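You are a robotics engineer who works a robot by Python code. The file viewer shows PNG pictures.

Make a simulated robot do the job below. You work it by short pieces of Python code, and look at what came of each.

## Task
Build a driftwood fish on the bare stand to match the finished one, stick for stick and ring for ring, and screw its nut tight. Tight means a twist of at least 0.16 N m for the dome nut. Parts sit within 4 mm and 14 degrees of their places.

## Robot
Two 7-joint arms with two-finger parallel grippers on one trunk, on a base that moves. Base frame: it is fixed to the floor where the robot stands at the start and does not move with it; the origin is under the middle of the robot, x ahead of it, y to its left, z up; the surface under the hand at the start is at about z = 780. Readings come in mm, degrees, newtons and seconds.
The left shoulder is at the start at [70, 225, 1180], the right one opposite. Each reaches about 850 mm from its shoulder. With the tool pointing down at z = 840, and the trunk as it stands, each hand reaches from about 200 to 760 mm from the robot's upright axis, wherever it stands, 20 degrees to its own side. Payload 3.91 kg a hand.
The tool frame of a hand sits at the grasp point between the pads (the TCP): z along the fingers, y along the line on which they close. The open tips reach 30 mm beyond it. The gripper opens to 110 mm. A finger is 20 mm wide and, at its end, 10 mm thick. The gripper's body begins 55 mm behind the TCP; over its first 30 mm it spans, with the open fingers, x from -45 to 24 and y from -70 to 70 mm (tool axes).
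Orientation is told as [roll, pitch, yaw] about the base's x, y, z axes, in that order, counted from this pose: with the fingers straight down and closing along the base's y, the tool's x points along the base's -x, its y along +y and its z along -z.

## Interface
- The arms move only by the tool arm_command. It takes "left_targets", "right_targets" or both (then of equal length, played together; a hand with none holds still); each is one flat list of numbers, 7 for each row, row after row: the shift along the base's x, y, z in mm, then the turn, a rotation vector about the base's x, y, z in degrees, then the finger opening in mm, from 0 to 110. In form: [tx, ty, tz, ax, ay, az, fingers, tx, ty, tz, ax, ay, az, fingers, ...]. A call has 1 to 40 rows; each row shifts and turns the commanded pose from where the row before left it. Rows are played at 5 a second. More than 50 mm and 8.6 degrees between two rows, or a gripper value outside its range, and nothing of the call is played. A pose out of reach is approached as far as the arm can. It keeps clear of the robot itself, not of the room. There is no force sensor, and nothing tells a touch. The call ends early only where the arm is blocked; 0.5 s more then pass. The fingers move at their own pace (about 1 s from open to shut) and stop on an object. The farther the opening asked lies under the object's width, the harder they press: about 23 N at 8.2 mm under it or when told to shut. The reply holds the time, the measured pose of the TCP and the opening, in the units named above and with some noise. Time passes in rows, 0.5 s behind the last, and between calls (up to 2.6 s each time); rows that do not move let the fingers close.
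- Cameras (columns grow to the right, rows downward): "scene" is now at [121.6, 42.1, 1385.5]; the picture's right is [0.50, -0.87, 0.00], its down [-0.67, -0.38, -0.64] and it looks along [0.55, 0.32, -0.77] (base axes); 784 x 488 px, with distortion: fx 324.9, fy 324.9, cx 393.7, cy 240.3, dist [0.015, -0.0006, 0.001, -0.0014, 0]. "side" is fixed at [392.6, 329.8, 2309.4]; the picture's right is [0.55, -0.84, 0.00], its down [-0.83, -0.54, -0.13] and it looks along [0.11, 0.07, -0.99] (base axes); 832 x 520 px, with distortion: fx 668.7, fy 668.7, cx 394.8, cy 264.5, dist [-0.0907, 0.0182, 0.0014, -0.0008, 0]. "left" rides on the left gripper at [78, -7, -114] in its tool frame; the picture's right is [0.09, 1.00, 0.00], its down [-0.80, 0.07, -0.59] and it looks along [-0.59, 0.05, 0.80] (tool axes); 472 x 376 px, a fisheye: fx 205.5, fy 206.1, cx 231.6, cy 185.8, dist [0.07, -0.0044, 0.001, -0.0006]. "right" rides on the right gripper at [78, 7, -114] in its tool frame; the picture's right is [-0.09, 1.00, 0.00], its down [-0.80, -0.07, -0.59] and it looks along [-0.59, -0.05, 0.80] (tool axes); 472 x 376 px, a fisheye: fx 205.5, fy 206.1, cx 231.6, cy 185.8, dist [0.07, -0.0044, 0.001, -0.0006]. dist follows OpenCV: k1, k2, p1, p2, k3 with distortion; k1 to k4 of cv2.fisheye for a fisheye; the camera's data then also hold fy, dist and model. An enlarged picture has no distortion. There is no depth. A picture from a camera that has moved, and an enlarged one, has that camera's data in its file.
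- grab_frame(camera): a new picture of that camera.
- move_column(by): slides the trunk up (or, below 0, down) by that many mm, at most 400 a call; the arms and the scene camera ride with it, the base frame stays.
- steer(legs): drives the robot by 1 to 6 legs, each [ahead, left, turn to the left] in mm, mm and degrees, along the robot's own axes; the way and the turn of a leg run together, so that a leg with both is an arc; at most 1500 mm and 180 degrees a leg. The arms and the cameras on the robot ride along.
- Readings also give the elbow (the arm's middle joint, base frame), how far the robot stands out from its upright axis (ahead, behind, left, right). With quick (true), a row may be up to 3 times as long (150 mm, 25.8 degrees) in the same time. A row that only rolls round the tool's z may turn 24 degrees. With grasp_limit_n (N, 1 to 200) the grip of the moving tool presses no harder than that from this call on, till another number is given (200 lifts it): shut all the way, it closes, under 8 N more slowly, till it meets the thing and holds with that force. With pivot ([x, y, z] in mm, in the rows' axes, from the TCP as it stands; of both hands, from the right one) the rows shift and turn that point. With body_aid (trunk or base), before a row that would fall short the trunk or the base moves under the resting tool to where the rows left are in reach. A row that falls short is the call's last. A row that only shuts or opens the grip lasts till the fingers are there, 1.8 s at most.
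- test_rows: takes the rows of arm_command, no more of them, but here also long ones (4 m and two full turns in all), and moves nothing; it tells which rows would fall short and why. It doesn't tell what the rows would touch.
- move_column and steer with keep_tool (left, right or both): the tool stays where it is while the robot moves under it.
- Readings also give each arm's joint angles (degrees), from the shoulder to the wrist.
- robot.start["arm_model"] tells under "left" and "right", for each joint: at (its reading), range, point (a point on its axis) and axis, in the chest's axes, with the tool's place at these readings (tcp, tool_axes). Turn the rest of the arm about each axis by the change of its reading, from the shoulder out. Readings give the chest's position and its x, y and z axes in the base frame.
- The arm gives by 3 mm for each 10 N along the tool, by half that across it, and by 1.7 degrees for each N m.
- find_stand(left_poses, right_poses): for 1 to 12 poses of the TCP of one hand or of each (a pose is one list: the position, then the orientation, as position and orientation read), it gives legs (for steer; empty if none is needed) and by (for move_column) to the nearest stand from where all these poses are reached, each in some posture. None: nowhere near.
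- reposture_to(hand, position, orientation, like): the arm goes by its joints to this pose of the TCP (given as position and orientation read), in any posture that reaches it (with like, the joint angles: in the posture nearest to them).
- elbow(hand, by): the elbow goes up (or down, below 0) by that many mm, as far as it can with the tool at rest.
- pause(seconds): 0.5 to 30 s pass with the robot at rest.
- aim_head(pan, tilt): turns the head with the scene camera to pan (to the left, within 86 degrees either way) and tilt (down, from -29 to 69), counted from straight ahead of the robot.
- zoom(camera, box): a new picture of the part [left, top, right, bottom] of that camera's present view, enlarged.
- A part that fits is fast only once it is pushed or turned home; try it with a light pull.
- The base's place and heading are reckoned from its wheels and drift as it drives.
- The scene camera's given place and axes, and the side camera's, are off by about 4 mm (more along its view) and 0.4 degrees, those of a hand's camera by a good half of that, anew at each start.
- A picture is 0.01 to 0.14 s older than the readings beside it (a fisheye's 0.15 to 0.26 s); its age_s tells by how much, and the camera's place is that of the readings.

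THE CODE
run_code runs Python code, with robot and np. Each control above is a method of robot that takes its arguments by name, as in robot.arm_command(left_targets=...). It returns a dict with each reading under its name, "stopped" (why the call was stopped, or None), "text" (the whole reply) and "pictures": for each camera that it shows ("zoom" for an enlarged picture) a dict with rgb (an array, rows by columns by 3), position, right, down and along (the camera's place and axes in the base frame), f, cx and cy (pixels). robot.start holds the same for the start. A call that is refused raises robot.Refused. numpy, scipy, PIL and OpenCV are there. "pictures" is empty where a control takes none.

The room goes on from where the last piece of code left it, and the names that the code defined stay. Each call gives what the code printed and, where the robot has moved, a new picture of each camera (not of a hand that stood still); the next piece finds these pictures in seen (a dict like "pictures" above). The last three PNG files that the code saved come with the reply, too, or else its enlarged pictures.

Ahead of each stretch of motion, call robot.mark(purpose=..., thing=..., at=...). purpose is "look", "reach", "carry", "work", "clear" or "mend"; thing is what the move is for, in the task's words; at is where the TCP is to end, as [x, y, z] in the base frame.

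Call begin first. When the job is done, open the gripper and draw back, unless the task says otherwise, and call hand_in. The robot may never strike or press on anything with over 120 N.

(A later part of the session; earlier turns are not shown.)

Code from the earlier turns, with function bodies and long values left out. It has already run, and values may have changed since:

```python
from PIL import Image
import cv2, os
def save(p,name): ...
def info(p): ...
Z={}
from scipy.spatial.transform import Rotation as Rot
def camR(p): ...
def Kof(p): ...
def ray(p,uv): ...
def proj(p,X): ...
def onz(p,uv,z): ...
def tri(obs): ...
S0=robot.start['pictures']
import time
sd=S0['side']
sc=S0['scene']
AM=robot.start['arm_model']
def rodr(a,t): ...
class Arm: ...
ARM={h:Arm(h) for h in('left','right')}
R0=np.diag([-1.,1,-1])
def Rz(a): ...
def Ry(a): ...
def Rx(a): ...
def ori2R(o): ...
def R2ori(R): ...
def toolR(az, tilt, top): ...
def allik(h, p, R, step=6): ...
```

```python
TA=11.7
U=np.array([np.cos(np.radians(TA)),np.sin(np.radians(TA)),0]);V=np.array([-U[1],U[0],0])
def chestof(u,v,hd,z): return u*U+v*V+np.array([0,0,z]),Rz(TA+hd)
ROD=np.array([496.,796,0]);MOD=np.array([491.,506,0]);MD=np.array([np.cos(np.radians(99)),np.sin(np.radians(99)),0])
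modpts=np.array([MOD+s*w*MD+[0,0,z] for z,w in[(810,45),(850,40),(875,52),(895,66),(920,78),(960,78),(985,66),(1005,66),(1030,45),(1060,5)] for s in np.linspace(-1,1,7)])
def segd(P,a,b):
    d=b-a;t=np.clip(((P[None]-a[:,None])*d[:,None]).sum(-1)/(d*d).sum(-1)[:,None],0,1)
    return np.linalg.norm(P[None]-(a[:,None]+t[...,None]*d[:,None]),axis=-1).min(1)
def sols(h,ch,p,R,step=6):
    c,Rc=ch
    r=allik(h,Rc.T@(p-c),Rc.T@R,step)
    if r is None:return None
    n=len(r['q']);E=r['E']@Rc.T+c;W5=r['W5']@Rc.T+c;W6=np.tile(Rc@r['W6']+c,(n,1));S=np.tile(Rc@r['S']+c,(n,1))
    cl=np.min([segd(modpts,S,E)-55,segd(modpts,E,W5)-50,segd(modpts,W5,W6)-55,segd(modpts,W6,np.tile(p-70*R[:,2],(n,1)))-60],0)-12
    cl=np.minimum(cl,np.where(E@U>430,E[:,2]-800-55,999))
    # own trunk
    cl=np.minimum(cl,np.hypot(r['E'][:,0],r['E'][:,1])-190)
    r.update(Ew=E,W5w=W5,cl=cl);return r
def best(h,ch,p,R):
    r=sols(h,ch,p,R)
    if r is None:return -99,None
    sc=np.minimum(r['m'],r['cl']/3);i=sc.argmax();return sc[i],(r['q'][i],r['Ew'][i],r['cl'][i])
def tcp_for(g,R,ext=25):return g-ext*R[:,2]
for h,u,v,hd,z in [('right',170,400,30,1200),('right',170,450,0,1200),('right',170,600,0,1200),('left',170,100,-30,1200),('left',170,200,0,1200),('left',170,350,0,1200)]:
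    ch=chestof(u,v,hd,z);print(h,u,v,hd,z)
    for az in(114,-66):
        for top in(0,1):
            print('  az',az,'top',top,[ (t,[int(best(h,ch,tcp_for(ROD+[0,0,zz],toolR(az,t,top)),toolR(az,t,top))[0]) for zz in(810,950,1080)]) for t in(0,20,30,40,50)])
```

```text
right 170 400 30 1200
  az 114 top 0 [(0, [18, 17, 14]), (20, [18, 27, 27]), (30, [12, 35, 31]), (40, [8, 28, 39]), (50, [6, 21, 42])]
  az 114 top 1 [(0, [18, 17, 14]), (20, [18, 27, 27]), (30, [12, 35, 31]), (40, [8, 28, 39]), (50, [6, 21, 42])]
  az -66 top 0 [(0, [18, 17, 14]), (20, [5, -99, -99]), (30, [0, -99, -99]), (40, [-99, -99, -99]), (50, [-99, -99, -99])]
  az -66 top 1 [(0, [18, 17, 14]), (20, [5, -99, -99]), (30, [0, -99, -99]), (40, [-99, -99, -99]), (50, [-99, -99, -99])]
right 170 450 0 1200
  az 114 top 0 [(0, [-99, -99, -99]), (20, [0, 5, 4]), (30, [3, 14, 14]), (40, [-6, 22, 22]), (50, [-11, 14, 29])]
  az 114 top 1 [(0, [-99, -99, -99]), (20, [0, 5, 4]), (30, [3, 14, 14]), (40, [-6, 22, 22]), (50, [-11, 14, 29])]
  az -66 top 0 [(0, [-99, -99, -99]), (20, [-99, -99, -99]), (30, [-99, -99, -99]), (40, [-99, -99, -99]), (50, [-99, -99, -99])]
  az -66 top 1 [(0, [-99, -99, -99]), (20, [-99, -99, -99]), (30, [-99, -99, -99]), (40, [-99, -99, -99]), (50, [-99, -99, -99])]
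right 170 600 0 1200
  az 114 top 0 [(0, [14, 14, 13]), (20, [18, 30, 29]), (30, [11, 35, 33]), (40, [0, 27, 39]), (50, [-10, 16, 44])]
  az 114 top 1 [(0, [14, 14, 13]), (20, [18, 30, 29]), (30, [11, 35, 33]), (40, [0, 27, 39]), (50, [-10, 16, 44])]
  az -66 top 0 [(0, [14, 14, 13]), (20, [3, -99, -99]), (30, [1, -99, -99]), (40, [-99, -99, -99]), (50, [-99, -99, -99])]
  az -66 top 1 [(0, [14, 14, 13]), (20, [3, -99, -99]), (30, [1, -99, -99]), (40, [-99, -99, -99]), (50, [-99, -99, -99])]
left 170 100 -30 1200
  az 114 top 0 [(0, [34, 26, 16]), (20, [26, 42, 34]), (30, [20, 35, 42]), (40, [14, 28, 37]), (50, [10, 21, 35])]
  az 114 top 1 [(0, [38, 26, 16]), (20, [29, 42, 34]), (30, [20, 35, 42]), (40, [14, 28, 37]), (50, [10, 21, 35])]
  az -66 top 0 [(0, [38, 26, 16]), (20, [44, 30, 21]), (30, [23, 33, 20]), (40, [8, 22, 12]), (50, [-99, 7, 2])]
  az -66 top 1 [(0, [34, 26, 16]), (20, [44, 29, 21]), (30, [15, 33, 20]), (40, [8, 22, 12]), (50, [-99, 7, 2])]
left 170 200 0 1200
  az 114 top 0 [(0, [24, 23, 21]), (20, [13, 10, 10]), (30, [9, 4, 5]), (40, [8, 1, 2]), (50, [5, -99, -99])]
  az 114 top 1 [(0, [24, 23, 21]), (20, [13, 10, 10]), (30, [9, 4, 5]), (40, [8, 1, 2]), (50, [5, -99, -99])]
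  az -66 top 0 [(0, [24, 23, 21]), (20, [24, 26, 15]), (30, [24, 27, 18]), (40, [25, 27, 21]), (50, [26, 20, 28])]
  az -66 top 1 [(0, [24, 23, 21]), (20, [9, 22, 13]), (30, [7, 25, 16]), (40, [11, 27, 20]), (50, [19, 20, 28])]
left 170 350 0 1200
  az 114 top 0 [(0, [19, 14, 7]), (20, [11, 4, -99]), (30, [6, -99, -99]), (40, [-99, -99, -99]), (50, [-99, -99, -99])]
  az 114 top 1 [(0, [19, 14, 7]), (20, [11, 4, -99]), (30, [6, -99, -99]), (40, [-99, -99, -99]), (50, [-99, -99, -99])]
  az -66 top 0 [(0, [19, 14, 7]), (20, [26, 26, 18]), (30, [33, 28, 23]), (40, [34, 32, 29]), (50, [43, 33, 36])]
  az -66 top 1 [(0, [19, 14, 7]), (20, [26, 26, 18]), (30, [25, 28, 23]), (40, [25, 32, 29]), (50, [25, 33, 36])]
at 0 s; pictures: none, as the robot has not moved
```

```python
for z in (1200,1300,1400,1500,1600):
    P=onz(sd,[(783,281),(500,172),(213,57)],z);print(z,[(round(p@U),round(p@V)) for p in P])
PARTS={'tail':((611,-16),-115,790),'grayS':((880,110),-72.7,782),'tealS':((524,177),22,782),'whiteS':((562,291),-56.7,782),'grayM':((714,230),-2.6,782),'tealL':((783,89),-77,782),'whiteL':((578,118),22.4,782),'grayL':((840,55),-78,782),'tealM':((679,301),12.5,782),'whiteM':((826,293),-77.5,782),'head':((693,0),-94,795)}
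RINGS=[(775,336),(686,358),(613,339),(480,298),(510,228),(805,-26),(935,-21),(915,129)]
def evalstand(h,ch,tilt=38,rt=45,verbose=False):
    out={}
    for zz in(815,950,1085):
        R=toolR(-66,tilt,1);out['rod%d'%zz]=best(h,ch,tcp_for(ROD+[0,0,zz],R)-15*Rz(-66)[:,0],R)
    for k,(xy,az,z) in PARTS.items():
        if k=='whiteS':az+=180
        R=toolR(az,tilt,1);out[k]=best(h,ch,tcp_for(np.r_[xy,z],R)-15*Rz(az)[:,0],R)
    for i,xy in enumerate(RINGS):
        b=(-99,None)
        for az in(-60,-30,0,30):
            R=toolR(az,rt,1);r=best(h,ch,tcp_for(np.r_[xy,778],R),R)
            if r[0]>b[0]:b=r+(az,)
        out['ring%d'%i]=b
    return out
t0=time.time();res=[]
for v in(50,100,150,200):
  for hd in(-45,-30,-15,0):
    for z in(1120,1200):
        o=evalstand('left',chestof(175,v,hd,z));print(v,hd,z,[int(x[0]) for x in o.values()])
print(list(o),time.time()-t0)
```

```text
1200 [(803, -336), (799, 187), (811, 731)]
1300 [(772, -284), (767, 192), (778, 687)]
1400 [(740, -232), (736, 197), (746, 643)]
1500 [(708, -180), (705, 202), (714, 599)]
1600 [(676, -127), (673, 207), (681, 555)]
50 -45 1120 [-99, -99, -99, 20, 17, -99, 9, 9, 27, 4, 22, 3, 31, 21, 24, 9, 1, 5, 1, 32, 39, 28]
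50 -45 1200 [-99, -99, -99, 34, 34, 6, 3, 17, 27, 9, 35, 13, 21, 32, 19, 20, 13, 5, 8, 40, 51, 36]
50 -30 1120 [-99, -99, -99, 23, 21, 1, 1, 16, 16, 7, 22, 12, 5, 20, 14, 16, 6, 5, 3, 27, 38, 25]
50 -30 1200 [-99, -99, -99, 31, 29, 10, 2, 24, 25, 9, 31, 19, 17, 28, 17, 22, 14, 10, 8, 39, 43, 38]
50 -15 1120 [-99, 5, -99, 26, 22, 5, 1, 25, 17, 7, 24, 18, 11, 21, 16, 16, 14, 5, 7, 29, 17, 29]
50 -15 1200 [-99, -99, -99, 32, 22, 15, 0, 24, 24, 15, 33, 25, 23, 28, 19, 21, 24, 12, 11, 32, -99, 31]
50 0 1120 [-99, -99, -99, 21, -99, 9, 0, 25, 19, 9, 1, 23, 12, 23, 18, 19, 25, 6, 8, 16, -99, 16]
50 0 1200 [-99, -99, -99, 17, -99, 19, -99, 25, 22, 19, -99, 25, -99, 20, 20, 23, 25, 18, 19, 12, -99, -99]
100 -45 1120 [-99, 3, -99, 21, 18, -99, 1, 10, 17, 7, 21, 6, 28, 16, 20, 12, 2, 1, -99, 30, 37, 26]
100 -45 1200 [-99, -99, -99, 30, 32, 6, 3, 19, 27, 5, 34, 15, 20, 33, 19, 19, 6, 5, 6, 39, 47, 35]
100 -30 1120 [19, 16, 1, 22, 19, -99, 0, 19, 14, 9, 21, 12, 6, 21, 14, 6, 6, 1, 3, 27, 33, 27]
100 -30 1200 [-99, 21, 11, 32, 27, 7, 5, 19, 23, 8, 29, 20, 16, 27, 17, 16, 6, 8, 9, 34, 28, 33]
100 -15 1120 [29, 21, 7, 24, 20, 2, 1, 20, 15, 3, 21, 18, 15, 21, 11, 12, 11, 5, 5, 25, -99, 24]
100 -15 1200 [23, 26, 16, 28, -99, 12, -99, 19, 22, 13, 21, 20, 19, 26, 20, 16, 13, 12, 13, 26, -99, 25]
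100 0 1120 [4, 20, 7, 12, -99, 6, -99, 21, 16, 8, -99, 20, 4, 14, 16, 15, 19, 9, 12, 4, -99, -99]
100 0 1200 [-99, 7, 16, 6, -99, 16, -99, 22, 11, 18, -99, 23, -99, 9, 19, 19, 25, 16, 24, -99, -99, -99]
150 -45 1120 [7, 16, 4, 21, 20, 8, -99, 14, 12, 9, 18, 9, 23, 16, 19, 9, 4, -99, -99, 28, 37, 23]
150 -45 1200 [2, 17, 12, 29, 29, 1, 4, 21, 25, 3, 30, 16, 20, 31, 20, 9, 6, 7, 8, 37, 42, 34]
150 -30 1120 [35, 23, 11, 20, 19, -99, 1, 13, 12, 6, 18, 8, 8, 20, 12, 6, 5, -99, 3, 27, 23, 26]
150 -30 1200 [20, 31, 18, 28, 24, 5, 5, 19, 21, 7, 27, 16, 21, 27, 20, 8, 6, 7, 12, 33, -99, 31]
150 -15 1120 [40, 29, 16, 21, 12, 0, -99, 19, 14, 3, 18, 14, 9, 20, 13, 10, 7, 5, 10, 18, -99, 16]
150 -15 1200 [18, 36, 23, 23, -99, 10, 0, 18, 21, 13, -99, 18, 13, 25, 20, 15, 7, 12, 16, 13, -99, 16]
150 0 1120 [6, 25, 17, 0, -99, 4, -99, 19, 7, 9, -99, 18, -6, 3, 15, 13, 14, 8, 19, -99, -99, -99]
150 0 1200 [7, 20, 23, -99, -99, 15, -99, 19, -99, 18, -99, 20, -99, -99, 17, 18, 21, 16, 23, -99, -99, -99]
200 -45 1120 [18, 13, 4, 20, 20, 6, -99, 12, 10, 10, 16, 2, 17, 16, 20, 12, 2, -99, 5, 26, 27, 24]
200 -45 1200 [4, 15, 8, 29, 25, 1, 4, 19, 23, 4, 26, 16, 20, 27, 17, 7, 6, 7, 9, 35, 23, 31]
200 -30 1120 [33, 20, 11, 18, 16, -99, 3, 15, 10, 2, 14, 13, 10, 18, 13, 3, 6, 0, 8, 23, -99, 20]
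200 -30 1200 [27, 27, 16, 27, 20, 4, 2, 21, 19, 7, 24, 17, 17, 26, 17, 7, 6, 9, 14, 26, -99, 26]
200 -15 1120 [35, 22, 18, 16, -99, -99, -99, 19, 11, 4, -99, 14, 3, 18, 12, 10, 6, 6, 13, 4, -99, 10]
200 -15 1200 [37, 29, 19, 11, -99, 9, -99, 19, 17, 14, -99, 17, 6, 14, 15, 12, 6, 13, 20, -99, -99, -99]
200 0 1120 [17, 23, 19, -99, -99, 4, -99, 16, -99, 8, -99, 18, -99, -99, 9, 13, 11, 14, 22, -99, -99, -99]
200 0 1200 [7, 27, 19, -99, -99, 15, -99, 19, -99, 8, -99, 19, -99, -99, 11, 16, 18, 20, 28, -99, -99, -99]
['rod815', 'rod950', 'rod1085', 'tail', 'grayS', 'tealS', 'whiteS', 'grayM', 'tealL', 'whiteL', 'grayL', 'tealM', 'whiteM', 'head', 'ring0', 'ring1', 'ring2', 'ring3', 'ring4', 'ring5', 'ring6', 'ring7'] 3.582331418991089
at 0 s; pictures: none, as the robot has not moved
```

```python
def show(h,ch,p,R,name):
    r=sols(h,ch,p,R,step=4)
    print(name)
    if r is None:print('   none');return
    idx=np.lexsort((r['q'][:,6],r['q'][:,1]>70))
    for i in idx[np.unique(np.linspace(0,len(idx)-1,6).astype(int))]:
        print('   ',np.round(r['q'][i]).astype(int),'E',np.round(r['Ew'][i]).astype(int),'cl %d m %d'%(r['cl'][i],r['m'][i]))
ch=chestof(175,140,-28,1250);print(ch[0],ch[0]+ch[1]@[66,222,0])
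for zz in(815,950,1085):
    R=toolR(-66,40,1);show('left',ch,tcp_for(ROD+[0,0,zz],R)-10*Rz(-66)[:,0],R,'rod%d'%zz)
for k,(xy,az,z) in PARTS.items():
    R=toolR(az,38,1);show('left',ch,tcp_for(np.r_[xy,z],R)-15*Rz(az)[:,0],R,k)
```

```text
[ 143.   172.6 1250. ] [ 268.6  367.1 1250. ]
rod815
    [ -17   68  -49   11   36   92 -111] E [ 324  636 1127] cl 138 m 9
    [  11   50  104   30    4 -111   33] E [ 365  591 1074] cl 66 m 4
    [   0   58  123   11  -36 -105   69] E [ 333  623 1106] cl 117 m 9
    [ -29   79  -36   29  -13   84 -155] E [ 332  653 1181] cl 166 m 17
    [ 146  103  145   28   15   84 -131] E [ 321  654 1175] cl 170 m 1
    [ 163  112  131   11   36   92 -111] E [ 324  636 1127] cl 138 m 6
rod950
    [  40  105  -98   49  -39   84 -171] E [ 312  661 1295] cl 213 m 1
    [  41  109 -103   55  -15   83 -151] E [ 299  661 1306] cl 213 m 21
    [  43  109 -111   55   14   83 -127] E [ 293  662 1305] cl 213 m 32
    [  49  107 -121   50   37   84 -107] E [ 294  665 1288] cl 213 m 25
    [-61  75   8  25  75 105 -67] E [ 297  662 1197] cl 193 m 5
    [ 32  99 -91  39 -60  88 169] E [ 339  659 1274] cl 206 m 3
rod1085
    [  19  120  -80   55  -43   94 -171] E [ 308  638 1376] cl 247 m 1
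    [  26  123  -86   61  -17   92 -147] E [ 283  637 1384] cl 252 m 23
    [  30  124  -92   61   10   92 -123] E [ 271  639 1379] cl 252 m 23
    [ 37 120 -99  56  41  94 -95] E [ 265  649 1355] cl 250 m 20
    [  52  115 -106   47   63  103  -71] E [ 263  661 1313] cl 243 m 12
    [  7 115 -75  48 -61 102 169] E [ 341  638 1361] cl 238 m 3
tail
    [  44   14  -49   57  -73  -13 -171] E [ 492  360 1050] cl 25 m 1
    [  58   21  -79   63  -58    9 -155] E [ 530  381 1102] cl 45 m 17
    [  71   21 -104   68  -40   21 -139] E [ 553  378 1153] cl 91 m 33
    [  82   18 -125   71  -21   27 -123] E [ 565  360 1197] cl 135 m 22
    [  89   12 -143   73   -1   29 -107] E [ 567  330 1231] cl 171 m 4
    [ 30 -18  23  52 -83 -80 153] E [ 400  243 1011] cl 76 m 1
grayS
    [  68   10 -109   14  -29   39 -119] E [ 542  324 1133] cl 109 m 12
    [  72   15 -128   26   -8   39  -95] E [ 551  348 1148] cl 103 m 18
    [ 62  -4  64  14  29 -53  61] E [ 527  289 1118] cl 124 m 12
    [ 54  -7  50  26   8 -63  85] E [ 503  276 1086] cl 117 m 15
    [ 51  -3  39  25 -13 -62 109] E [ 502  296 1075] cl 94 m 19
    [ 60   7  23   3 -30 -47 129] E [ 537  333 1118] cl 93 m 0
tealS
    [  57   16 -132  104   81 -113 -103] E [ 517  368 1081] cl 39 m 2
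    [  45   29 -112  110   42 -104  -83] E [ 484  437 1052] cl -31 m 11
    [  34   33  -95  112    9 -102  -63] E [ 451  467 1033] cl -21 m 13
    [  24   32  -77  111  -25 -102  -43] E [ 415  471 1009] cl 13 m 12
    [  13   24  -60  108  -60 -107  -23] E [369 450 980] cl 62 m 8
    [-27 -19 -37 105  76 -24 165] E [130 294 994] cl -67 m 4
whiteS
    [ -23   -2   34  114  -79  -42 -171] E [173 399 968] cl -44 m 1
    [ -34   23   18  116  -58  -28 -159] E [ 175  524 1012] cl -44 m 13
    [ -39   46    6  118  -40  -19 -147] E [ 221  607 1076] cl -44 m 25
    [ -37   67   -8  119  -21  -14 -135] E [ 293  648 1145] cl -44 m 24
    [ -20   80  -33  120   -9  -12 -127] E [ 348  651 1188] cl -44 m 24
    [  80   82 -141  120    4  -12 -119] E [ 403  635 1225] cl -44 m 6
grayM
    [  -8   10  -19  103   27  -57 -171] E [263 418 955] cl 83 m 1
    [   0   31  -32  104   11  -62 -135] E [326 501 987] cl 25 m 37
    [ 16  45 -51 104  -9 -62 -99] E [ 396  541 1040] cl -23 m 40
    [ 46  52 -84 103 -25 -58 -63] E [ 474  539 1113] cl -29 m 41
    [  83   41 -128  102  -32  -49  -27] E [ 546  476 1207] cl 76 m 19
    [ -9  -4 -10 102  31 -53 169] E [234 351 953] cl 10 m 3
tealL
    [  37   16  -19   51  -62  -28 -171] E [ 472  388 1030] cl -1 m 1
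    [  57   32  -77   58  -43    6 -135] E [ 525  439 1111] cl 19 m 37
    [  81   29 -128   64  -10   19  -99] E [ 560  417 1195] cl 103 m 18
    [ 74 -22 109  50  63 -34  -3] E [ 504  200 1164] cl 171 m 0
    [ 30 -14  33  59 -40 -72 133] E [ 409  264 1006] cl 91 m 9
    [ 32   4   8  51 -61 -50 169] E [ 444  339 1008] cl 42 m 3
whiteL
    [  47   13 -111   90   77 -107 -119] E [ 486  356 1043] cl 27 m 6
    [  39   20  -97   96   41 -101  -95] E [ 465  399 1025] cl -7 m 14
    [ 32  23 -83  99   6 -99 -71] E [ 445  417 1012] cl -5 m 15
    [  27   20  -71   98  -29 -100  -47] E [424 412 997] cl 16 m 15
    [  22   13  -58   93  -64 -104  -23] E [400 384 980] cl 47 m 11
    [ -9 -21 -38  88  83 -31 169] E [212 259 976] cl -79 m 0
grayL
    [  66    7  -86   13  -45   25 -143] E [ 538  303 1132] cl 123 m 11
    [  73   14 -119   34  -19   33 -107] E [ 553  344 1154] cl 111 m 28
    [ 64 -11  76  18  43 -47  41] E [ 518  254 1126] cl 153 m 11
    [ 51 -16  48  35  15 -65  77] E [ 476  234 1078] cl 148 m 6
    [ 46 -10  35  34 -17 -65 113] E [ 473  265 1055] cl 117 m 12
    [ 53   3   8  16 -44 -44 149] E [ 515  313 1088] cl 86 m 13
tealM
    [ -13   14  -21  108   45  -58 -171] E [242 445 962] cl 91 m 1
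    [  -5   39  -37  110   29  -68 -131] E [ 314  539 1008] cl 32 m 34
    [  8  52 -50 111   0 -70 -91] E [ 373  573 1058] cl -12 m 33
    [ 36  58 -75 110 -29 -68 -51] E [ 441  570 1110] cl -36 m 34
    [  76   49 -120  108  -46  -58  -11] E [ 524  515 1190] cl 43 m 26
    [-15  -4 -10 108  46 -50 169] E [206 362 957] cl 9 m 3
whiteM
    [  54   38  -54   32  -65   14 -171] E [ 515  473 1114] cl -1 m 1
    [  76   45 -122   53  -15   39 -119] E [ 530  501 1186] cl 60 m 24
    [ 64   6  84  27  69 -57   1] E [ 540  344 1122] cl 87 m 14
    [ 44  -4  56  52  20 -88  57] E [ 477  302 1043] cl 63 m 18
    [ 40   3  58  46 -42 -84 113] E [ 472  343 1030] cl 16 m 26
    [ 50  31 -18  21 -73 -15 169] E [ 513  450 1096] cl 0 m 3
head
    [  37   10  -26   56  -69  -30 -171] E [ 467  355 1024] cl 27 m 1
    [  53   23  -67   61  -54   -1 -147] E [ 519  399 1086] cl 19 m 25
    [  72   25 -104   67  -32   15 -123] E [ 553  399 1158] cl 85 m 42
    [  86   18 -135   70   -6   21  -99] E [ 568  364 1218] cl 147 m 11
    [ 27 -18  23  60 -58 -75 145] E [ 389  246 1003] cl 66 m 5
    [ 30  -5   4  55 -70 -57 169] E [ 425  298 1003] cl 89 m 3
at 0 s; pictures: none, as the robot has not moved
```

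```python
def evalR(ch,tilt=36,rt=45):
    h='right';out={}
    for zz in(815,880,950,1085):
        R=toolR(114,tilt,1);out['rod%d'%zz]=best(h,ch,tcp_for(ROD+[0,0,zz],R)-15*Rz(114)[:,0],R)
    for zz in(845,1085):
        R=toolR(50,rt,1);out['rodring%d'%zz]=best(h,ch,tcp_for(ROD+[0,0,zz],R),R)
    for k,(xy,az,z) in PARTS.items():
        if az<-30:az+=180
        R=toolR(az,tilt,1);out[k]=best(h,ch,tcp_for(np.r_[xy,z],R)-15*Rz(az)[:,0],R)
    for i,xy in enumerate(RINGS):
        b=(-99,None)
        for az in(-60,-30,0,30,60):
            R=toolR(az,rt,1);r=best(h,ch,tcp_for(np.r_[xy,778],R),R)
            if r[0]>b[0]:b=r+(az,)
        out['ring%d'%i]=b
    return out
for v in(250,300,350,400):
  for hd in(15,30,45,60):
    for z in(1150,1250):
        o=evalR(chestof(175,v,hd,z));print(v,hd,z,[int(x[0]) for x in o.values()])
print(list(o))
```

```text
250 15 1150 [-99, 0, 2, 1, 0, -99, 28, -99, -99, 25, 27, 11, 4, 13, 25, 26, 37, 51, 35, 23, 7, 6, 49, 61, 61]
250 15 1250 [-99, -99, -99, 2, -99, -99, 44, -99, 14, 19, 40, 20, 17, -99, 30, 28, 19, 61, 45, 35, 20, 22, 63, 51, 62]
250 30 1150 [1, 11, 27, 27, 11, 14, 26, 13, -99, 25, 18, 37, 2, 14, 15, 25, 31, 41, 26, 14, 5, 3, 44, 52, 60]
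250 30 1250 [0, 15, 28, 30, 11, 15, 37, -99, 13, 15, 30, 20, 18, -99, 27, 31, 48, 54, 39, 28, 17, 20, 46, 60, 68]
250 45 1150 [11, 18, 28, 33, 13, 21, 6, 25, -99, 22, 11, 42, 4, 21, 7, 43, 20, 34, 21, 11, -99, 5, 33, 41, 43]
250 45 1250 [11, 19, 28, 34, 17, 20, 2, -99, 1, 31, 24, 37, 7, -99, 21, 37, 7, 48, 34, 22, 18, 14, 46, 49, 49]
250 60 1150 [14, 19, 28, 25, 15, 15, -99, -99, -99, 22, 9, 13, -8, 7, 4, 39, 5, 30, 19, 10, -99, -99, 39, 44, 37]
250 60 1250 [14, 19, 28, 27, 17, 11, 2, -99, 2, 36, 23, 12, 5, -99, 19, 33, 9, 38, 27, 12, 9, 14, 50, 46, 51]
300 15 1150 [-7, 7, 15, 13, 7, 5, 29, -99, -99, 18, 26, 7, 8, -99, 23, 24, 38, 51, 35, 22, 6, 7, 50, 59, 59]
300 15 1250 [-6, 10, 13, 15, 8, 7, 45, -99, 14, 13, 38, 19, 21, -99, 30, 21, 19, 58, 45, 35, 20, 23, 64, 41, 59]
300 30 1150 [5, 14, 28, 35, 12, 21, 30, -99, -99, 26, 17, 31, 7, 17, 13, 19, 36, 41, 27, 15, 0, 6, 41, 50, 53]
300 30 1250 [6, 18, 28, 38, 13, 21, 22, -99, 6, 13, 29, 26, 22, -99, 26, 28, 41, 55, 39, 28, 18, 17, 51, 52, 70]
300 45 1150 [13, 19, 28, 32, 16, 18, 6, -99, 0, 25, 12, 29, 5, -99, 7, 44, 19, 35, 21, 12, 2, 7, 36, 43, 44]
300 45 1250 [13, 19, 28, 33, 19, 22, 3, -99, 6, 31, 25, 30, 10, -99, 21, 37, 7, 35, 36, 24, 13, 15, 47, 51, 55]
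300 60 1150 [14, 19, 28, 23, 15, 9, -99, -99, -99, 26, 13, 6, -99, -99, 8, 30, 7, 30, 23, 14, -99, 0, 40, 48, 40]
300 60 1250 [14, 19, 28, 26, 19, 15, 4, -99, 5, 37, 26, -99, 7, -99, 22, 28, 11, 39, 27, 7, 11, 16, 47, 44, 52]
350 15 1150 [-1, 10, 26, 24, 13, 15, 31, -99, 2, 21, 26, 6, 13, -99, 21, 19, 41, 53, 35, 23, 5, 11, 53, 50, 59]
350 15 1250 [0, 14, 25, 26, 14, 16, 48, -99, 17, 8, 37, -99, 26, -99, 30, -99, 19, 55, 45, 36, 21, 20, 67, 29, 54]
350 30 1150 [7, 16, 28, 34, 18, 27, 24, -99, 2, 25, 19, 21, 14, -99, 13, 15, 38, 43, 27, 18, 3, 12, 43, 52, 52]
350 30 1250 [9, 19, 28, 37, 18, 26, 10, -99, 19, 19, 30, -99, 28, -99, 26, 26, 31, 58, 30, 31, 18, 18, 53, 41, 64]
350 45 1150 [13, 19, 28, 31, 18, 20, 5, -99, 0, 30, 16, 12, 5, -99, 10, 46, 12, 34, 26, 16, 7, 5, 37, 44, 43]
350 45 1250 [14, 19, 28, 33, 18, 16, 6, -99, 6, 31, 28, -99, 7, -99, 23, 43, 12, 50, 37, 32, 12, 17, 51, 41, 55]
350 60 1150 [14, 19, 25, 25, 14, 2, -99, -99, -99, 30, 19, -99, -99, -99, 12, 23, 0, 30, 21, 7, -99, -99, 39, 38, 40]
350 60 1250 [14, 19, 28, 25, 19, 7, 5, -99, -99, 32, 31, -99, 7, -99, 26, 23, -99, 36, 20, 7, 14, 16, 37, 28, 42]
400 15 1150 [1, 13, 28, 34, 14, 23, 36, -99, 7, 24, 28, -99, 19, -99, 22, 15, 22, 55, 37, 25, 9, 16, 54, 41, 60]
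400 15 1250 [4, 17, 28, 36, 14, 22, 51, -99, 21, 6, 39, -99, 31, -99, 30, -99, 27, 55, 45, 36, 19, 31, 66, -99, 47]
400 30 1150 [9, 17, 28, 31, 19, 25, 21, -99, 9, 25, 22, 14, 21, -99, 16, 13, 25, 46, 30, 21, 8, 18, 43, 48, 53]
400 30 1250 [11, 19, 28, 33, 16, 23, 12, -99, 22, 19, 33, -99, 30, -99, 28, 22, 21, 61, 44, 34, 15, 19, 51, 23, 57]
400 45 1150 [13, 19, 28, 23, 17, 19, 7, -99, -99, 27, 21, -99, 8, -99, 14, 47, 3, 34, 30, 22, 5, 1, 38, 49, 43]
400 45 1250 [14, 19, 28, 28, 19, 15, 11, -99, 5, 31, 33, -99, 11, -99, 27, 28, -99, 47, 39, 24, 15, 17, 49, 19, 59]
400 60 1150 [14, 19, 19, 23, 12, 1, 3, -99, -99, 22, 25, -99, 3, -99, 18, 12, -99, 31, 21, 4, -99, 2, 32, 30, 37]
400 60 1250 [14, 19, 23, 19, 18, 5, -99, -99, -99, 7, 35, -99, 7, -99, 30, 10, -99, 27, 18, 6, 16, 16, 42, -99, 41]
['rod815', 'rod880', 'rod950', 'rod1085', 'rodring845', 'rodring1085', 'tail', 'grayS', 'tealS', 'whiteS', 'grayM', 'tealL', 'whiteL', 'grayL', 'tealM', 'whiteM', 'head', 'ring0', 'ring1', 'ring2', 'ring3', 'ring4', 'ring5', 'ring6', 'ring7']
at 0 s; pictures: none, as the robot has not moved
```

```python
ch=chestof(175,290,38,1250);print(ch[0],ch[0]+ch[1]@[66,-228,0])
for zz in(815,880,950,1085):
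    R=toolR(114,35,1);show('right',ch,tcp_for(ROD+[0,0,zz],R)-15*Rz(114)[:,0],R,'rod%d'%zz)
for zz in(845,1085):
    R=toolR(50,43,1);show('right',ch,tcp_for(ROD+[0,0,zz],R),R,'rodring%d'%zz)
for k,(xy,az,z) in PARTS.items():
    if az<-30:az+=180
    R=toolR(az,35,1);show('right',ch,tcp_for(np.r_[xy,z],R)-15*Rz(az)[:,0],R,k)
```

```text
[ 112.6  319.5 1250. ] [ 329.1  222.3 1250. ]
rod815
    [  33    1  -12   60  -61  -50 -171] E [ 445  360 1009] cl -55 m 1
    [  44   15  -44   61  -59  -25 -147] E [ 518  346 1051] cl -10 m 25
    [  66   23  -89   66  -42    0 -119] E [ 573  357 1136] cl 23 m 42
    [  84   19 -122   70  -21   11  -95] E [ 577  389 1209] cl 30 m 24
    [ 24 -21  14  68 -33 -74 141] E [ 339  391 1001] cl -57 m 2
    [ 28 -10   4  62 -54 -64 169] E [392 375 999] cl -56 m 3
rod880
    [  33  -10    5   66  -72  -69 -171] E [ 407  391 1014] cl -57 m 1
    [  39    6  -19   66  -74  -46 -151] E [ 478  364 1031] cl -32 m 10
    [  58   23  -61   71  -60  -14 -127] E [ 564  344 1107] cl 35 m 23
    [  82   26 -104   76  -38    6 -103] E [ 594  359 1208] cl 59 m 43
    [ 101   16 -137   79  -12   14  -79] E [ 571  397 1290] cl 59 m 9
    [ 30 -19  15  71 -60 -80 169] E [ 361  405 1013] cl -51 m 3
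rod950
    [  51   13  -32   71  -81  -34 -131] E [ 528  368 1077] cl 25 m 3
    [  64   24  -60   76  -68  -14 -119] E [ 577  349 1136] cl 71 m 16
    [  79   29  -85   79  -54    1 -107] E [ 599  346 1201] cl 87 m 29
    [  93   28 -107   82  -40   10  -95] E [ 600  354 1260] cl 87 m 39
    [ 105   23 -126   84  -25   15  -83] E [ 586  368 1310] cl 87 m 20
    [ 115   13 -147   85   -4   18  -67] E [ 550  395 1360] cl 87 m 0
rod1085
    [  80   24  -59   77  -80   -6 -107] E [ 590  368 1212] cl 151 m 4
    [ 99  29 -90  82 -60  13 -95] E [ 600  345 1294] cl 156 m 23
    [ 114   27 -113   86  -42   22  -83] E [ 586  339 1355] cl 156 m 33
    [ 125   22 -132   88  -24   28  -71] E [ 558  344 1403] cl 156 m 15
    [ 133   14 -146   89   -6   30  -59] E [ 524  356 1437] cl 156 m 0
    [  42  -22   -5   87   36 -112  101] E [ 370  451 1058] cl 36 m 0
rodring845
    [  21   -4  -45   78   37  -59 -171] E [381 337 977] cl 52 m 1
    [  31    9  -57   81   14  -66 -135] E [457 329 999] cl 3 m 31
    [ 44  15 -69  81 -17 -66 -95] E [ 511  346 1045] cl -44 m 38
    [ 62  15 -87  78 -39 -58 -59] E [ 541  384 1111] cl -39 m 37
    [  87    3 -121   77  -46  -38  -19] E [ 523  451 1222] cl 42 m 25
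    [ 16 -14 -34  77  44 -51 169] E [325 350 977] cl 24 m 3
rodring1085
    [  48    2  -52   95   43  -98 -171] E [ 476  402 1059] cl 0 m 1
    [  42    1  -41   98    4  -97 -143] E [ 461  392 1039] cl 2 m 18
    [  41   -4  -30   96  -35  -98 -115] E [ 440  403 1037] cl 3 m 17
    [  43  -13  -19   89  -74 -102  -87] E [ 412  433 1052] cl 15 m 10
    [ 128    1 -126   93  -54   -6    1] E [ 479  415 1427] cl 159 m 21
    [  55    2  -60   90   71 -102  169] E [ 484  420 1084] cl 1 m 3
tail
    [  99  146 -128   81  -49   32 -167] E [ 315  -73 1198] cl 251 m 0
    [  96  144 -130   82  -43   34 -163] E [ 322  -76 1213] cl 256 m 2
    [  89  141 -135   84  -31   38 -155] E [ 338  -77 1238] cl 266 m 6
    [  83  137 -139   85  -18   40 -147] E [ 358  -76 1259] cl 275 m 8
    [  78  133 -143   86   -6   41 -139] E [ 379  -73 1274] cl 284 m 4
    [  73  128 -146   86    6   41 -131] E [ 402  -67 1285] cl 292 m 0
grayS
   none
tealS
    [  45  -18  129  126   81 -100   -3] E [ 395  422 1034] cl 43 m 2
    [ 50 -15 134 127  71 -98   1] E [ 420  429 1050] cl 20 m 7
    [ 54 -13 137 128  62 -96   5] E [ 437  432 1063] cl 8 m 9
    [ 57 -11 141 129  54 -95   9] E [ 451  434 1075] cl 3 m 6
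    [ 60  -9 143 130  46 -94  13] E [ 464  435 1085] cl 2 m 3
    [ 62  -7 146 130  39 -93  17] E [ 475  435 1094] cl 6 m 0
whiteS
    [ -66   69   29  104  -49   18 -171] E [ 494  -22 1194] cl 154 m 0
    [  87   25  136   99   80    1 -107] E [ 606  336 1219] cl 154 m 4
    [  57   98 -110  106  -26   25 -159] E [ 542   11 1257] cl 154 m 13
    [ 153   76  139  107   -3   27 -147] E [ 580   64 1296] cl 154 m 7
    [ -39  108  -34  107    5   27 -143] E [ 591   86 1304] cl 154 m 27
    [ -64  126  -30  105   36   22 -127] E [ 622  185 1307] cl 154 m 1
grayM
    [ -24  -12   37  117    7  -57 -171] E [221 175 973] cl -9 m 1
    [ -39   11   26  117   -2  -57 -135] E [ 270   52 1010] cl 120 m 26
    [-51  40  20 117 -11 -55 -95] E [ 374  -29 1092] cl 133 m 15
    [-66  69  19 117 -14 -52 -59] E [ 492  -23 1191] cl 133 m 0
    [  3  94 -61 117 -14 -49 -35] E [ 565   36 1256] cl 133 m 27
    [-65 132 -14 117  -7 -46   5] E [ 623  218 1315] cl 133 m 0
tealL
    [ 10  70 -93  17  58  73 -87] E [ 551   60 1129] cl 274 m 15
    [  21   38   84   41   24 -108   21] E [ 535  158 1041] cl 185 m 7
    [  22   37   99   42  -24 -108   61] E [ 533  156 1039] cl 184 m 7
    [  13   80  -66   36  -38   67 -171] E [ 567   52 1183] cl 295 m 1
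    [  17   84  -88   44   10   67 -131] E [ 565   42 1202] cl 298 m 41
    [ 12  73 -97  23  55  70 -91] E [ 557   56 1146] cl 291 m 21
whiteL
    [ -47  -20   66  121  -54  -25 -155] E [ 132  122 1047] cl 8 m 2
    [  33  -12  116  118   77 -101   13] E [395 369 996] cl 61 m 7
    [ 45  -9 127 121  47 -96  29] E [ 437  398 1031] cl 14 m 13
    [ 53  -6 137 123  20 -94  45] E [ 465  408 1056] cl 0 m 10
    [ 57  -1 145 123  -7 -93  61] E [ 492  404 1073] cl 5 m 1
    [103  77 139 119  69 -33 -83] E [ 590   73 1246] cl 270 m 7
grayL
   none
tealM
    [ -30  -12   29  121   -1  -54 -171] E [204 154 985] cl 0 m 1
    [ -40   11   19  121   -3  -54 -143] E [ 265   49 1013] cl 91 m 23
    [ -48   39   12  121   -5  -53 -111] E [ 372  -21 1080] cl 91 m 18
    [-53  64   6 121  -5 -52 -83] E [ 477  -22 1157] cl 91 m 12
    [-56  87  -1 121  -4 -51 -59] E [ 556   28 1224] cl 91 m 10
    [-66 122  -6 121  -2 -50 -23] E [ 622  173 1296] cl 91 m 0
whiteM
    [  42   69  -68   40  -57   42 -171] E [ 596  116 1160] cl 272 m 1
    [  37   24   64   44   49 -100   17] E [ 544  262 1044] cl 120 m 14
    [  35   18   77   55   -4 -102   61] E [ 521  273 1024] cl 102 m 13
    [  35   25   87   43  -51 -100  101] E [ 538  244 1035] cl 135 m 14
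    [  46   71  -78   44  -49   45 -163] E [ 596  109 1172] cl 278 m 9
    [  81   72 -145   55    4   52 -119] E [ 609  117 1217] cl 285 m 2
head
    [-53  58  45  41 -81  29 157] E [ 461  -29 1151] cl 295 m 2
    [  97  116 -142   60  -42   52 -171] E [ 462  -45 1218] cl 298 m 1
    [  84  113 -144   65  -16   56 -151] E [ 474  -41 1245] cl 298 m 3
    [-59  86 -50  50  67  42 -87] E [ 540   10 1219] cl 298 m 7
    [170  96  73  45  77  35 -79] E [ 546   20 1202] cl 298 m 0
    [ 115  119 -140   50  -67   42  169] E [ 458  -39 1180] cl 298 m 3
at 0 s; pictures: none, as the robot has not moved
```

```python
print('cabinet foot',[(round(p@U),round(p@V)) for p in onz(sc,[(503,428),(183,318),(382,388)],0)])
GP=np.array([-7.,0,26])
def bestfam(ch,g,R):
    r=sols('left',ch,g-R@GP,R,step=4)
    if r is None:return -99,None,None
    q=r['q'];ok=(q[:,2]<-80)&(q[:,2]>-138)&(r['Ew'][:,2]>ch[0][2]-200)
    if not ok.any():return -50,None,None
    sc_=np.where(ok,np.minimum(np.minimum(r['m'],r['cl']/3),40),-50);i=sc_.argmax();return sc_[i],q[i],r['cl'][i]
poses=[('rod%d'%z,ROD+[0,0,z],[-66]) for z in(815,900,1085)]+[(k,np.r_[xy,z],[az,az+180]) for k,(xy,az,z) in PARTS.items()]+[('ring%d'%i,np.r_[xy,778],[-78,-50,-20,12,55,102]) for i,xy in enumerate(RINGS)]
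for v,hd in[(150,-30),(150,-20),(110,-25),(190,-30)]:
    print('stand',v,hd)
    for n,g,azs in poses:
        print('  %-8s'%n,' | '.join('%d: '%az+' '.join('%3d'%bestfam(chestof(190,v,hd,z),g,toolR(az,42,1))[0] for z in(1150,1250,1350)) for az in azs))
```

```text
cabinet foot [(487, -296), (480, 1151), (477, 180)]
stand 150 -30
  rod815   -66:  29 -50 -99
  rod900   -66:  30  25 -50
  rod1085  -66:  12  21  30
  tail     -115:  24  34  33 | 65: -99 -99 -99
  grayS    -72:  18  30 -99 | 107: -99 -99 -99
  tealS    22: -99   4   0 | 202:   9   3  14
  whiteS   -56: -14 -14 -13 | 123:   0   0   0
  grayM    -2:  15  22  25 | 177: -99 -50 -99
  tealL    -77:  15  26  38 | 103: -99 -99 -99
  whiteL   22:   0   7   7 | 202:  11   9  15
  grayL    -78:  20  33 -99 | 102: -99 -99 -99
  tealM    12:  12  20  21 | 192: -99 -99 -99
  whiteM   -77:  10  23  25 | 102: -50 -99 -99
  head     -94:  22  33  38 | 86: -99 -99 -99
  ring0    -78:  11  19  22 | -50:   4  11  15 | -20:  -1   9  13 | 12:  11  20  24 | 55:   3  11  27 | 102: -50 -50 -99
  ring1    -78:   1  10  12 | -50: -50  -4  -1 | -20: -50 -15 -10 | 12:   2   7   9 | 55: -50   2  15 | 102: -99 -50 -50
  ring2    -78: -11  -4  -2 | -50: -19 -19 -19 | -20: -10  -9  -8 | 12:   3   6   5 | 55: -99  -9   7 | 102: -50 -50   2
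  ring3    -78:  -7 -50  -7 | -50: -99  10  10 | -20: -99  16  25 | 12: -50  -2  16 | 55:   1 -50 -50 | 102: -50   0   5
  ring4    -78: -50 -11  -9 | -50: -50   6  12 | -20:  -1  13   5 | 12: -11   2  14 | 55: -50 -50 -50 | 102:   6 -50 -50
  ring5    -78:  26  32 -99 | -50:  26  36  11 | -20:  31  30 -99 | 12:  14   6 -99 | 55: -99 -99 -99 | 102: -99 -99 -99
  ring6    -78: -99 -99 -99 | -50: -99 -99 -99 | -20: -50 -99 -99 | 12: -99 -99 -99 | 55: -99 -99 -99 | 102: -99 -99 -99
  ring7    -78:  18 -99 -99 | -50:  19  30 -99 | -20:  21  33 -99 | 12:  30  27 -99 | 55: -99 -99 -99 | 102: -99 -99 -99
stand 150 -20
  rod815   -66:  39  38 -99
  rod900   -66:  35  40  33
  rod1085  -66: -50  26  36
  tail     -115:  24  28  15 | 65: -99 -99 -99
  grayS    -72:  16 -99 -99 | 107: -99 -99 -99
  tealS    22: -14   3   3 | 202:   9   7  15
  whiteS   -56: -14 -14 -13 | 123: -50 -99 -50
  grayM    -2:  17  20  22 | 177: -99 -99 -99
  tealL    -77:  16  26 -99 | 103: -99 -99 -99
  whiteL   22: -11   1  16 | 202:  11  11 -50
  grayL    -78:  19 -99 -99 | 102: -99 -99 -99
  tealM    12:  14  18  19 | 192: -99 -50 -99
  whiteM   -77:  10  16 -99 | 102: -99 -99 -99
  head     -94:  23  31  18 | 86: -99 -99 -99
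  ring0    -78:  10  15  15 | -50:   3   9  11 | -20:   0   7  11 | 12:  14  19  21 | 55:   8  12  30 | 102: -50 -50 -99
  ring1    -78:   3   8   8 | -50: -10  -4  -4 | -20: -15 -14 -12 | 12:   4   9   8 | 55:   2   7  17 | 102: -99 -50 -50
  ring2    -78: -11  -4  -5 | -50: -50 -19 -20 | -20: -11  -9  -8 | 12:   9   9   7 | 55: -50   0   8 | 102: -50 -50 -50
  ring3    -78: -50  -7  -7 | -50: -50  10  10 | -20: -99  17  25 | 12:   2   1  16 | 55:   4 -50 -50 | 102:   7 -50 -50
  ring4    -78: -11 -11  -9 | -50:   4  12  15 | -20:   6  20  11 | 12:   0  -4  20 | 55: -99 -99 -50 | 102:   4 -50 -50
  ring5    -78:  21 -99 -99 | -50:  24  18 -99 | -20:  19  12 -99 | 12: -50 -99 -99 | 55: -99 -99 -99 | 102: -99 -99 -99
  ring6    -78: -99 -99 -99 | -50: -99 -99 -99 | -20: -99 -99 -99 | 12: -99 -99 -99 | 55: -99 -99 -99 | 102: -99 -99 -99
  ring7    -78: -99 -99 -99 | -50:  16 -99 -99 | -20:  20  19 -99 | 12:  17 -99 -99 | 55: -99 -99 -99 | 102: -99 -99 -99
stand 110 -25
  rod815   -66:  29 -50 -99
  rod900   -66:  26  25 -99
  rod1085  -66:   9  20  26
  tail     -115:  25  33  30 | 65: -99 -50 -99
  grayS    -72:  20  29 -99 | 107: -99 -99 -99
  tealS    22: -14   7 -50 | 202:   5   7  15
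  whiteS   -56: -14 -14 -13 | 123: -50 -50   3
  grayM    -2:  15  20  22 | 177: -99 -50 -99
  tealL    -77:  16  28  37 | 103: -99 -99 -99
  whiteL   22:   0   8   8 | 202:   9   7  16
  grayL    -78:  22  35 -99 | 102: -99 -99 -99
  tealM    12:  12  17  17 | 192: -99 -99 -99
  whiteM   -77:  10  20  10 | 102: -50 -99 -99
  head     -94:  24  33  38 | 86: -99 -99 -99
  ring0    -78:   7  16  19 | -50:  -1   9  13 | -20:  -6   5  12 | 12:  12  18  23 | 55:   4  13  30 | 102: -50 -50 -99
  ring1    -78:  -2   6   9 | -50: -13  -8  -5 | -20: -50 -18 -13 | 12:  -5   0   5 | 55: -18   6  18 | 102: -99 -50 -50
  ring2    -78: -13  -8  -5 | -50: -20 -20 -19 | -20:  -9  -9  -8 | 12:  -1   6   9 | 55: -50  -2   9 | 102: -50   0   1
  ring3    -78:  -7 -50  -7 | -50: -50  10  10 | -20: -99  15  25 | 12: -99   0   9 | 55: -50   2 -50 | 102:   5 -50   1
  ring4    -78: -50  -9  -8 | -50: -50  12  16 | -20:   0  18  18 | 12:  -8   2  24 | 55: -50 -99 -50 | 102: -50 -50 -50
  ring5    -78:  27  32 -99 | -50:  28  36  20 | -20:  32  31  15 | 12:  15  12 -99 | 55: -99 -99 -99 | 102: -99 -99 -99
  ring6    -78: -99 -99 -99 | -50:  13 -99 -99 | -20:  14 -99 -99 | 12: -99 -99 -99 | 55: -99 -99 -99 | 102: -99 -99 -99
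  ring7    -78:  22 -99 -99 | -50:  20  32 -99 | -20:  23  33 -99 | 12:  32  30 -99 | 55: -99 -99 -99 | 102: -99 -99 -99
stand 190 -30
  rod815   -66:  32 -50 -50
  rod900   -66:  27  32 -50
  rod1085  -66:  12  19  29
  tail     -115:  23  33  24 | 65: -99 -99 -99
  grayS    -72:  15  15 -99 | 107: -99 -99 -99
  tealS    22:   1   1 -50 | 202:  13   9  14
  whiteS   -56: -50 -14 -14 | 123: -50 -50 -50
  grayM    -2:  15  24  25 | 177: -99 -99 -99
  tealL    -77:  14  25  27 | 103: -99 -99 -99
  whiteL   22:   2 -50  10 | 202:  13   9 -50
  grayL    -78:  17  23 -99 | 102: -99 -99 -99
  tealM    12:  11  21  22 | 192: -99 -99 -99
  whiteM   -77:  10  22  20 | 102: -99 -99 -99
  head     -94:  21  31  28 | 86: -99 -99 -99
  ring0    -78:  16  21  22 | -50:   9  14  16 | -20:   4  11  14 | 12:  13  21  24 | 55:   3  10  29 | 102: -50 -50 -99
  ring1    -78:   4  13  13 | -50: -50   0   0 | -20: -15  -9  -9 | 12:   9  12  11 | 55: -50   1  13 | 102: -99 -99 -50
  ring2    -78: -50  -1   0 | -50: -18 -18 -18 | -20: -12 -10  -8 | 12:  -4  13  11 | 55: -50 -13   6 | 102: -99 -50   1
  ring3    -78:  -7  -7  -7 | -50: -99  10  10 | -20: -99  17  17 | 12:  -6  -6   7 | 55:   3 -50 -50 | 102:   3   5   1
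  ring4    -78: -14 -13 -10 | -50:   0   5  11 | -20: -16  -5   4 | 12:  -8   0   2 | 55: -99 -99 -50 | 102:   4 -50 -50
  ring5    -78:  23  15 -99 | -50:  25  28 -99 | -20:  24  19 -99 | 12: -50 -99 -99 | 55: -99 -99 -99 | 102: -99 -99 -99
  ring6    -78: -99 -99 -99 | -50: -99 -99 -99 | -20: -99 -99 -99 | 12: -99 -99 -99 | 55: -99 -99 -99 | 102: -99 -99 -99
  ring7    -78:  13 -99 -99 | -50:  15  24 -99 | -20:  19  31 -99 | 12:  24 -99 -99 | 55: -99 -99 -99 | 102: -99 -99 -99
at 0 s; pictures: none, as the robot has not moved
```

```python
def bestR(ch,g,R,h='right'):
    r=sols(h,ch,g-R@GP,R,step=4)
    if r is None:return -99,None,None
    q=r['q'];ok=(r['Ew'][:,2]>ch[0][2]-230)&(q[:,2]<10)
    if not ok.any():return -50,None,None
    sc_=np.where(ok,np.minimum(np.minimum(r['m'],r['cl']/3),40),-50);i=sc_.argmax();return sc_[i],q[i],r['cl'][i]
posesR=[('rod%d'%z,ROD+[0,0,z],[114,70,40,12]) for z in(815,850,900,1085)]+[(k,np.r_[xy,z],[az,az+180]) for k,(xy,az,z) in PARTS.items()]+[('ring%d'%i,np.r_[xy,778],[-78,-40,12,55,102]) for i,xy in enumerate(RINGS)]
for u,v,hd in[(190,330,30),(190,400,20),(190,400,35),(150,350,40)]:
    print('stand',u,v,hd)
    for n,g,azs in posesR:
        print('  %-8s'%n,' | '.join('%d: '%az+' '.join('%3d'%bestR(chestof(u,v,hd,z),g,toolR(az,42,1))[0] for z in(1180,1280,1380)) for az in azs))
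```

```text
stand 190 330 30
  rod815   114:   8   8   4 | 70:   4   4   2 | 40:  13  14  13 | 12:   7  11 -99
  rod850   114:  12  13  12 | 70:   9   8   8 | 40:  15  17  17 | 12:   3  10   5
  rod900   114:  19  21  21 | 70:  14  14  14 | 40:  16  22  22 | 12:   1   9  12
  rod1085  114:  40  40  40 | 70:  32  33  39 | 40:  16  16  26 | 12: -99   2  12
  tail     -115:  21  10  22 | 65:  17  14  31
  grayS    -72:  25  40 -99 | 107: -99 -99 -99
  tealS    22:   5  13  29 | 202:  13  14  21
  whiteS   -56: -99 -13 -16 | 123:  29   9  18
  grayM    -2:  19  35  40 | 177: -99 -99 -99
  tealL    -77:  13  29  40 | 103:  26  13 -99
  whiteL   22:  15 -50  31 | 202:  11   9  17
  grayL    -78:  21  39  19 | 102: -99 -99 -99
  tealM    12:  14  30  30 | 192: -99 -99 -99
  whiteM   -77:   5  26 -99 | 102:  25  34 -99
  head     -94:  19  10  39 | 86:  28  33 -99
  ring0    -78: -50  15  21 | -40:  17  31  31 | 12:  32  37  37 | 55:  40  40  40 | 102:  29  34  23
  ring1    -78:   1   5  20 | -40:   1   2   2 | 12:  13  13  13 | 55:  24  40  40 | 102:  37  33  37
  ring2    -78: -99   3   5 | -40: -18 -18 -18 | 12:   9  13  13 | 55:  14  30  33 | 102:  31  33  37
  ring3    -78:  -7 -11  -9 | -40:   0   8  16 | 12:   1  16  27 | 55:   2  22  40 | 102:  13  25  29
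  ring4    -78: -99   0 -12 | -40:   4  18  26 | 12: -50  16  27 | 55:  10 -50  38 | 102:  22  29  29
  ring5    -78:  12  38  31 | -40:  40  38  40 | 12:  39  40  40 | 55:  22  28 -99 | 102: -99 -99 -99
  ring6    -78:  31 -99 -99 | -40:  40  38 -99 | 12:  40  25 -99 | 55: -99 -99 -99 | 102: -99 -99 -99
  ring7    -78:  31  13 -99 | -40:  40  40  20 | 12:  40  40  28 | 55:  40  22 -99 | 102: -99 -99 -99
stand 190 400 20
  rod815   114:   5   7   4 | 70:   4   3   0 | 40:  13  14  14 | 12:   8  13   5
  rod850   114:  10  12  12 | 70:   9   8   7 | 40:  16  17  17 | 12:   1  12  11
  rod900   114:  18  21  21 | 70:  14  14  14 | 40:  17  22  23 | 12:   3  10  15
  rod1085  114:  40  40  40 | 70:  35  37  39 | 40:  18  16  25 | 12:   0   2  12
  tail     -115:  10  10  34 | 65:  32  29  24
  grayS    -72:  36  26 -99 | 107: -99 -99 -99
  tealS    22:  12 -50  38 | 202:   6   7  16
  whiteS   -56: -13 -13 -18 | 123:  25   7  16
  grayM    -2:  25  40  40 | 177: -99 -99 -99
  tealL    -77:  19  38  33 | 103: -99 -99 -99
  whiteL   22:  23  39  40 | 202:   1   5   3
  grayL    -78:  32  40 -99 | 102: -99 -99 -99
  tealM    12:  20  30  30 | 192: -99   0 -99
  whiteM   -77:  11  30 -99 | 102:  21 -99 -99
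  head     -94:   8  16  40 | 86:  39  17 -99
  ring0    -78:   3  24 -99 | -40:  23  31  31 | 12:  37  37  37 | 55:  40  40  40 | 102:  25  29 -99
  ring1    -78:   0   5  20 | -40:   2   2   2 | 12:  13  13  13 | 55:  31  40  40 | 102:  26  29  33
  ring2    -78:   0   4   5 | -40: -18 -18 -18 | 12:  11  13  13 | 55:  20  33  33 | 102:  34  25  31
  ring3    -78: -99 -12 -10 | -40:   5  15  16 | 12:   1  21  34 | 55:   7  25  40 | 102:  20  21  25
  ring4    -78: -99   0  -9 | -40:   6  25  26 | 12:   5  24  36 | 55:  16  32  40 | 102:  29  25  25
  ring5    -78:  32  40 -99 | -40:  40  40  35 | 12:  40  40 -99 | 55:  26 -99 -99 | 102: -99 -99 -99
  ring6    -78: -99 -99 -99 | -40:  39 -99 -99 | 12:  22 -99 -99 | 55: -99 -99 -99 | 102: -99 -99 -99
  ring7    -78:  26 -99 -99 | -40:  40  40 -99 | 12:  40  40 -99 | 55:  21 -99 -99 | 102: -99 -99 -99
stand 190 400 35
  rod815   114:  12  12  11 | 70:   5   3   2 | 40:  20  20  20 | 12:   6   9  20
  rod850   114:  15  16  15 | 70:   9   8   7 | 40:  20  26  25 | 12:   6   8  23
  rod900   114:  21  21  21 | 70:  14  14  14 | 40:  20  21  32 | 12:   7   8  19
  rod1085  114:  37  37  40 | 70:  28  27  31 | 40:  22  21  19 | 12:  10  10   7
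  tail     -115:  31  17  29 | 65:  14  15 -99
  grayS    -72:  21  40 -99 | 107: -99 -99 -99
  tealS    22:   4   9  22 | 202:  28  13  25
  whiteS   -56: -13 -13 -13 | 123:  28  21  21
  grayM    -2:  22  37  40 | 177:   2 -50 -99
  tealL    -77:  17  24  40 | 103: -99 -99 -99
  whiteL   22:  12  13  25 | 202:  23   9  22
  grayL    -78:  15  40 -99 | 102: -99 -99 -99
  tealM    12:  16  20  30 | 192: -50 -99 -50
  whiteM   -77:   9  27  21 | 102:  20  20 -99
  head     -94:  31  20  37 | 86:  12 -99 -99
  ring0    -78:   2  15  32 | -40:  24  31  31 | 12:  30  37  37 | 55:  40  40  40 | 102:  36  37 -99
  ring1    -78: -50   7  13 | -40:   1   2   2 | 12:  13  13  13 | 55:  28  40  40 | 102:  40  33  40
  ring2    -78: -99   3   5 | -40: -18 -18 -18 | 12:   8  13  13 | 55:  19  21  33 | 102:  35  37  40
  ring3    -78: -99  -7 -13 | -40:   2  16  16 | 12: -50   8  22 | 55:   9  18  31 | 102:  21  29  33
  ring4    -78:   0   0   0 | -40:   2  22  26 | 12: -50   8  23 | 55:  18  17  30 | 102:  32  34  40
  ring5    -78:  28  40 -99 | -40:  39   6  37 | 12:  34  38 -99 | 55:   5 -99 -99 | 102: -99 -99 -99
  ring6    -78: -99 -99 -99 | -40:  40 -99 -99 | 12:  22 -99 -99 | 55: -99 -99 -99 | 102: -99 -99 -99
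  ring7    -78:  37 -99 -99 | -40:  40  40 -99 | 12:  40  40 -99 | 55:  28 -99 -99 | 102: -99 -99 -99
stand 150 350 40
  rod815   114:   8   9   7 | 70:   4   3   2 | 40:  17  19  21 | 12:  10  13  20
  rod850   114:  11  14  13 | 70:   9   8   7 | 40:  21  23  26 | 12:   9  11  23
  rod900   114:  19  21  21 | 70:  14  14  14 | 40:  19  26  32 | 12:  10  11  26
  rod1085  114:  36  38  40 | 70:  27  32  40 | 40:  18  21  23 | 12:  10  10  10
  tail     -115:  29  15  28 | 65:  11   8  21
  grayS    -72:  25  35 -99 | 107: -99 -99 -99
  tealS    22:  10  13  23 | 202:  26  13  26
  whiteS   -56: -13 -13 -13 | 123:  30  25  25
  grayM    -2:  23  39  40 | 177:   1 -50 -99
  tealL    -77:   9  23  39 | 103:  16 -99 -99
  whiteL   22:  18 -50  28 | 202:  21  11  21
  grayL    -78:  14  39 -99 | 102: -99 -99 -99
  tealM    12:  18   7  30 | 192: -99 -99 -99
  whiteM   -77:   9  31 -99 | 102:  25 -99 -99
  head     -94:  30  20  34 | 86:  13  18 -99
  ring0    -78:   2  20  20 | -40:  22  31  31 | 12:  34  37  37 | 55:  40  40  40 | 102:  25  40 -99
  ring1    -78: -50   6  21 | -40:   0   2   2 | 12:  13  13  13 | 55:  29  40  40 | 102:  40  40  40
  ring2    -78: -50   2   5 | -40: -18 -18 -18 | 12:   9  13  13 | 55:  20  20  33 | 102:  36  40  40
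  ring3    -78: -99  -7  -8 | -40:   4  15  16 | 12: -99  11  26 | 55:   7  25  36 | 102:  19  33  37
  ring4    -78: -99   0 -10 | -40: -50  24  26 | 12: -50  12  26 | 55:  16 -50  29 | 102:  31  37  40
  ring5    -78:  22  38 -99 | -40:  39   6  38 | 12:  38  40 -99 | 55:  16 -99 -99 | 102: -99 -99 -99
  ring6    -78: -99 -99 -99 | -40:  40 -99 -99 | 12:  27 -99 -99 | 55: -99 -99 -99 | 102: -99 -99 -99
  ring7    -78:  34 -99 -99 | -40:  39  40 -99 | 12:  40  40 -99 | 55:  28 -99 -99 | 102: -99 -99 -99
at 0 s; pictures: none, as the robot has not moved
```

```python
def zoom(cam,box):return robot.zoom(camera=cam,box=[float(b) for b in box])['pictures']['zoom']
def up(p,name,s=2,marks=None):
    im=cv2.resize(p['rgb'],None,fx=s,fy=s,interpolation=cv2.INTER_CUBIC)
    if marks is not None:
        for m in np.array(marks).reshape(-1,2):
            x,y=((m+0.5)*s-0.5);cv2.drawMarker(im,(int(round(x)),int(round(y))),(255,0,0),cv2.MARKER_CROSS,9,1)
    Image.fromarray(im).save(name)
Z['r1']=zoom('right',[175,90,315,215]);Z['r2']=zoom('right',[125,135,195,205]);Z['r3']=zoom('right',[285,125,355,195])
pR=np.array(robot.start['right_position']);RR=ori2R(robot.start['right_orientation'])
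tips=np.array([[x,y,30] for x in(-10,10) for y in(-65,-55,55,65)],float)
up(Z['r1'],'a.png',2)
for k in('r2','r3'):up(Z[k],k+'.png',2,proj(Z[k],pR+tips@RR.T))
for k in('r1','r2','r3'):print(info(Z[k]))
np.set_printoptions(precision=4)
p=S0['right'];print(RR.T@(p['position']-pR),camR(p)@RR)
np.set_printoptions(precision=1)
```

```text
{'position': array([ 365.4,   39. , 1244.9]), 'right': array([ 0.1,  1. , -0. ]), 'down': array([ 0.8, -0.1,  0.6]), 'along': array([ 0.6, -0.1, -0.8]), 'f': 628.8, 'cx': 187.7, 'cy': 351.8, 'age_s': 0.2}
{'position': array([ 365.4,   39. , 1244.9]), 'right': array([ 0.1,  1. , -0. ]), 'down': array([ 0.8, -0.1,  0.6]), 'along': array([ 0.6, -0.1, -0.8]), 'f': 1213.8, 'cx': 689.9, 'cy': 338.8, 'age_s': 0.2}
{'position': array([ 365.4,   39. , 1244.9]), 'right': array([ 0.1,  1. , -0. ]), 'down': array([ 0.8, -0.1,  0.6]), 'along': array([ 0.6, -0.1, -0.8]), 'f': 1128.4, 'cx': -298.7, 'cy': 397.0, 'age_s': 0.2}
[  76.5       6.9012 -113.9122] [[-0.0874  0.9962  0.0011]
 [-0.8013 -0.0696 -0.5942]
 [-0.5918 -0.0528  0.8043]]
at 0 s; pictures: a.png, r2.png, r3.png
```

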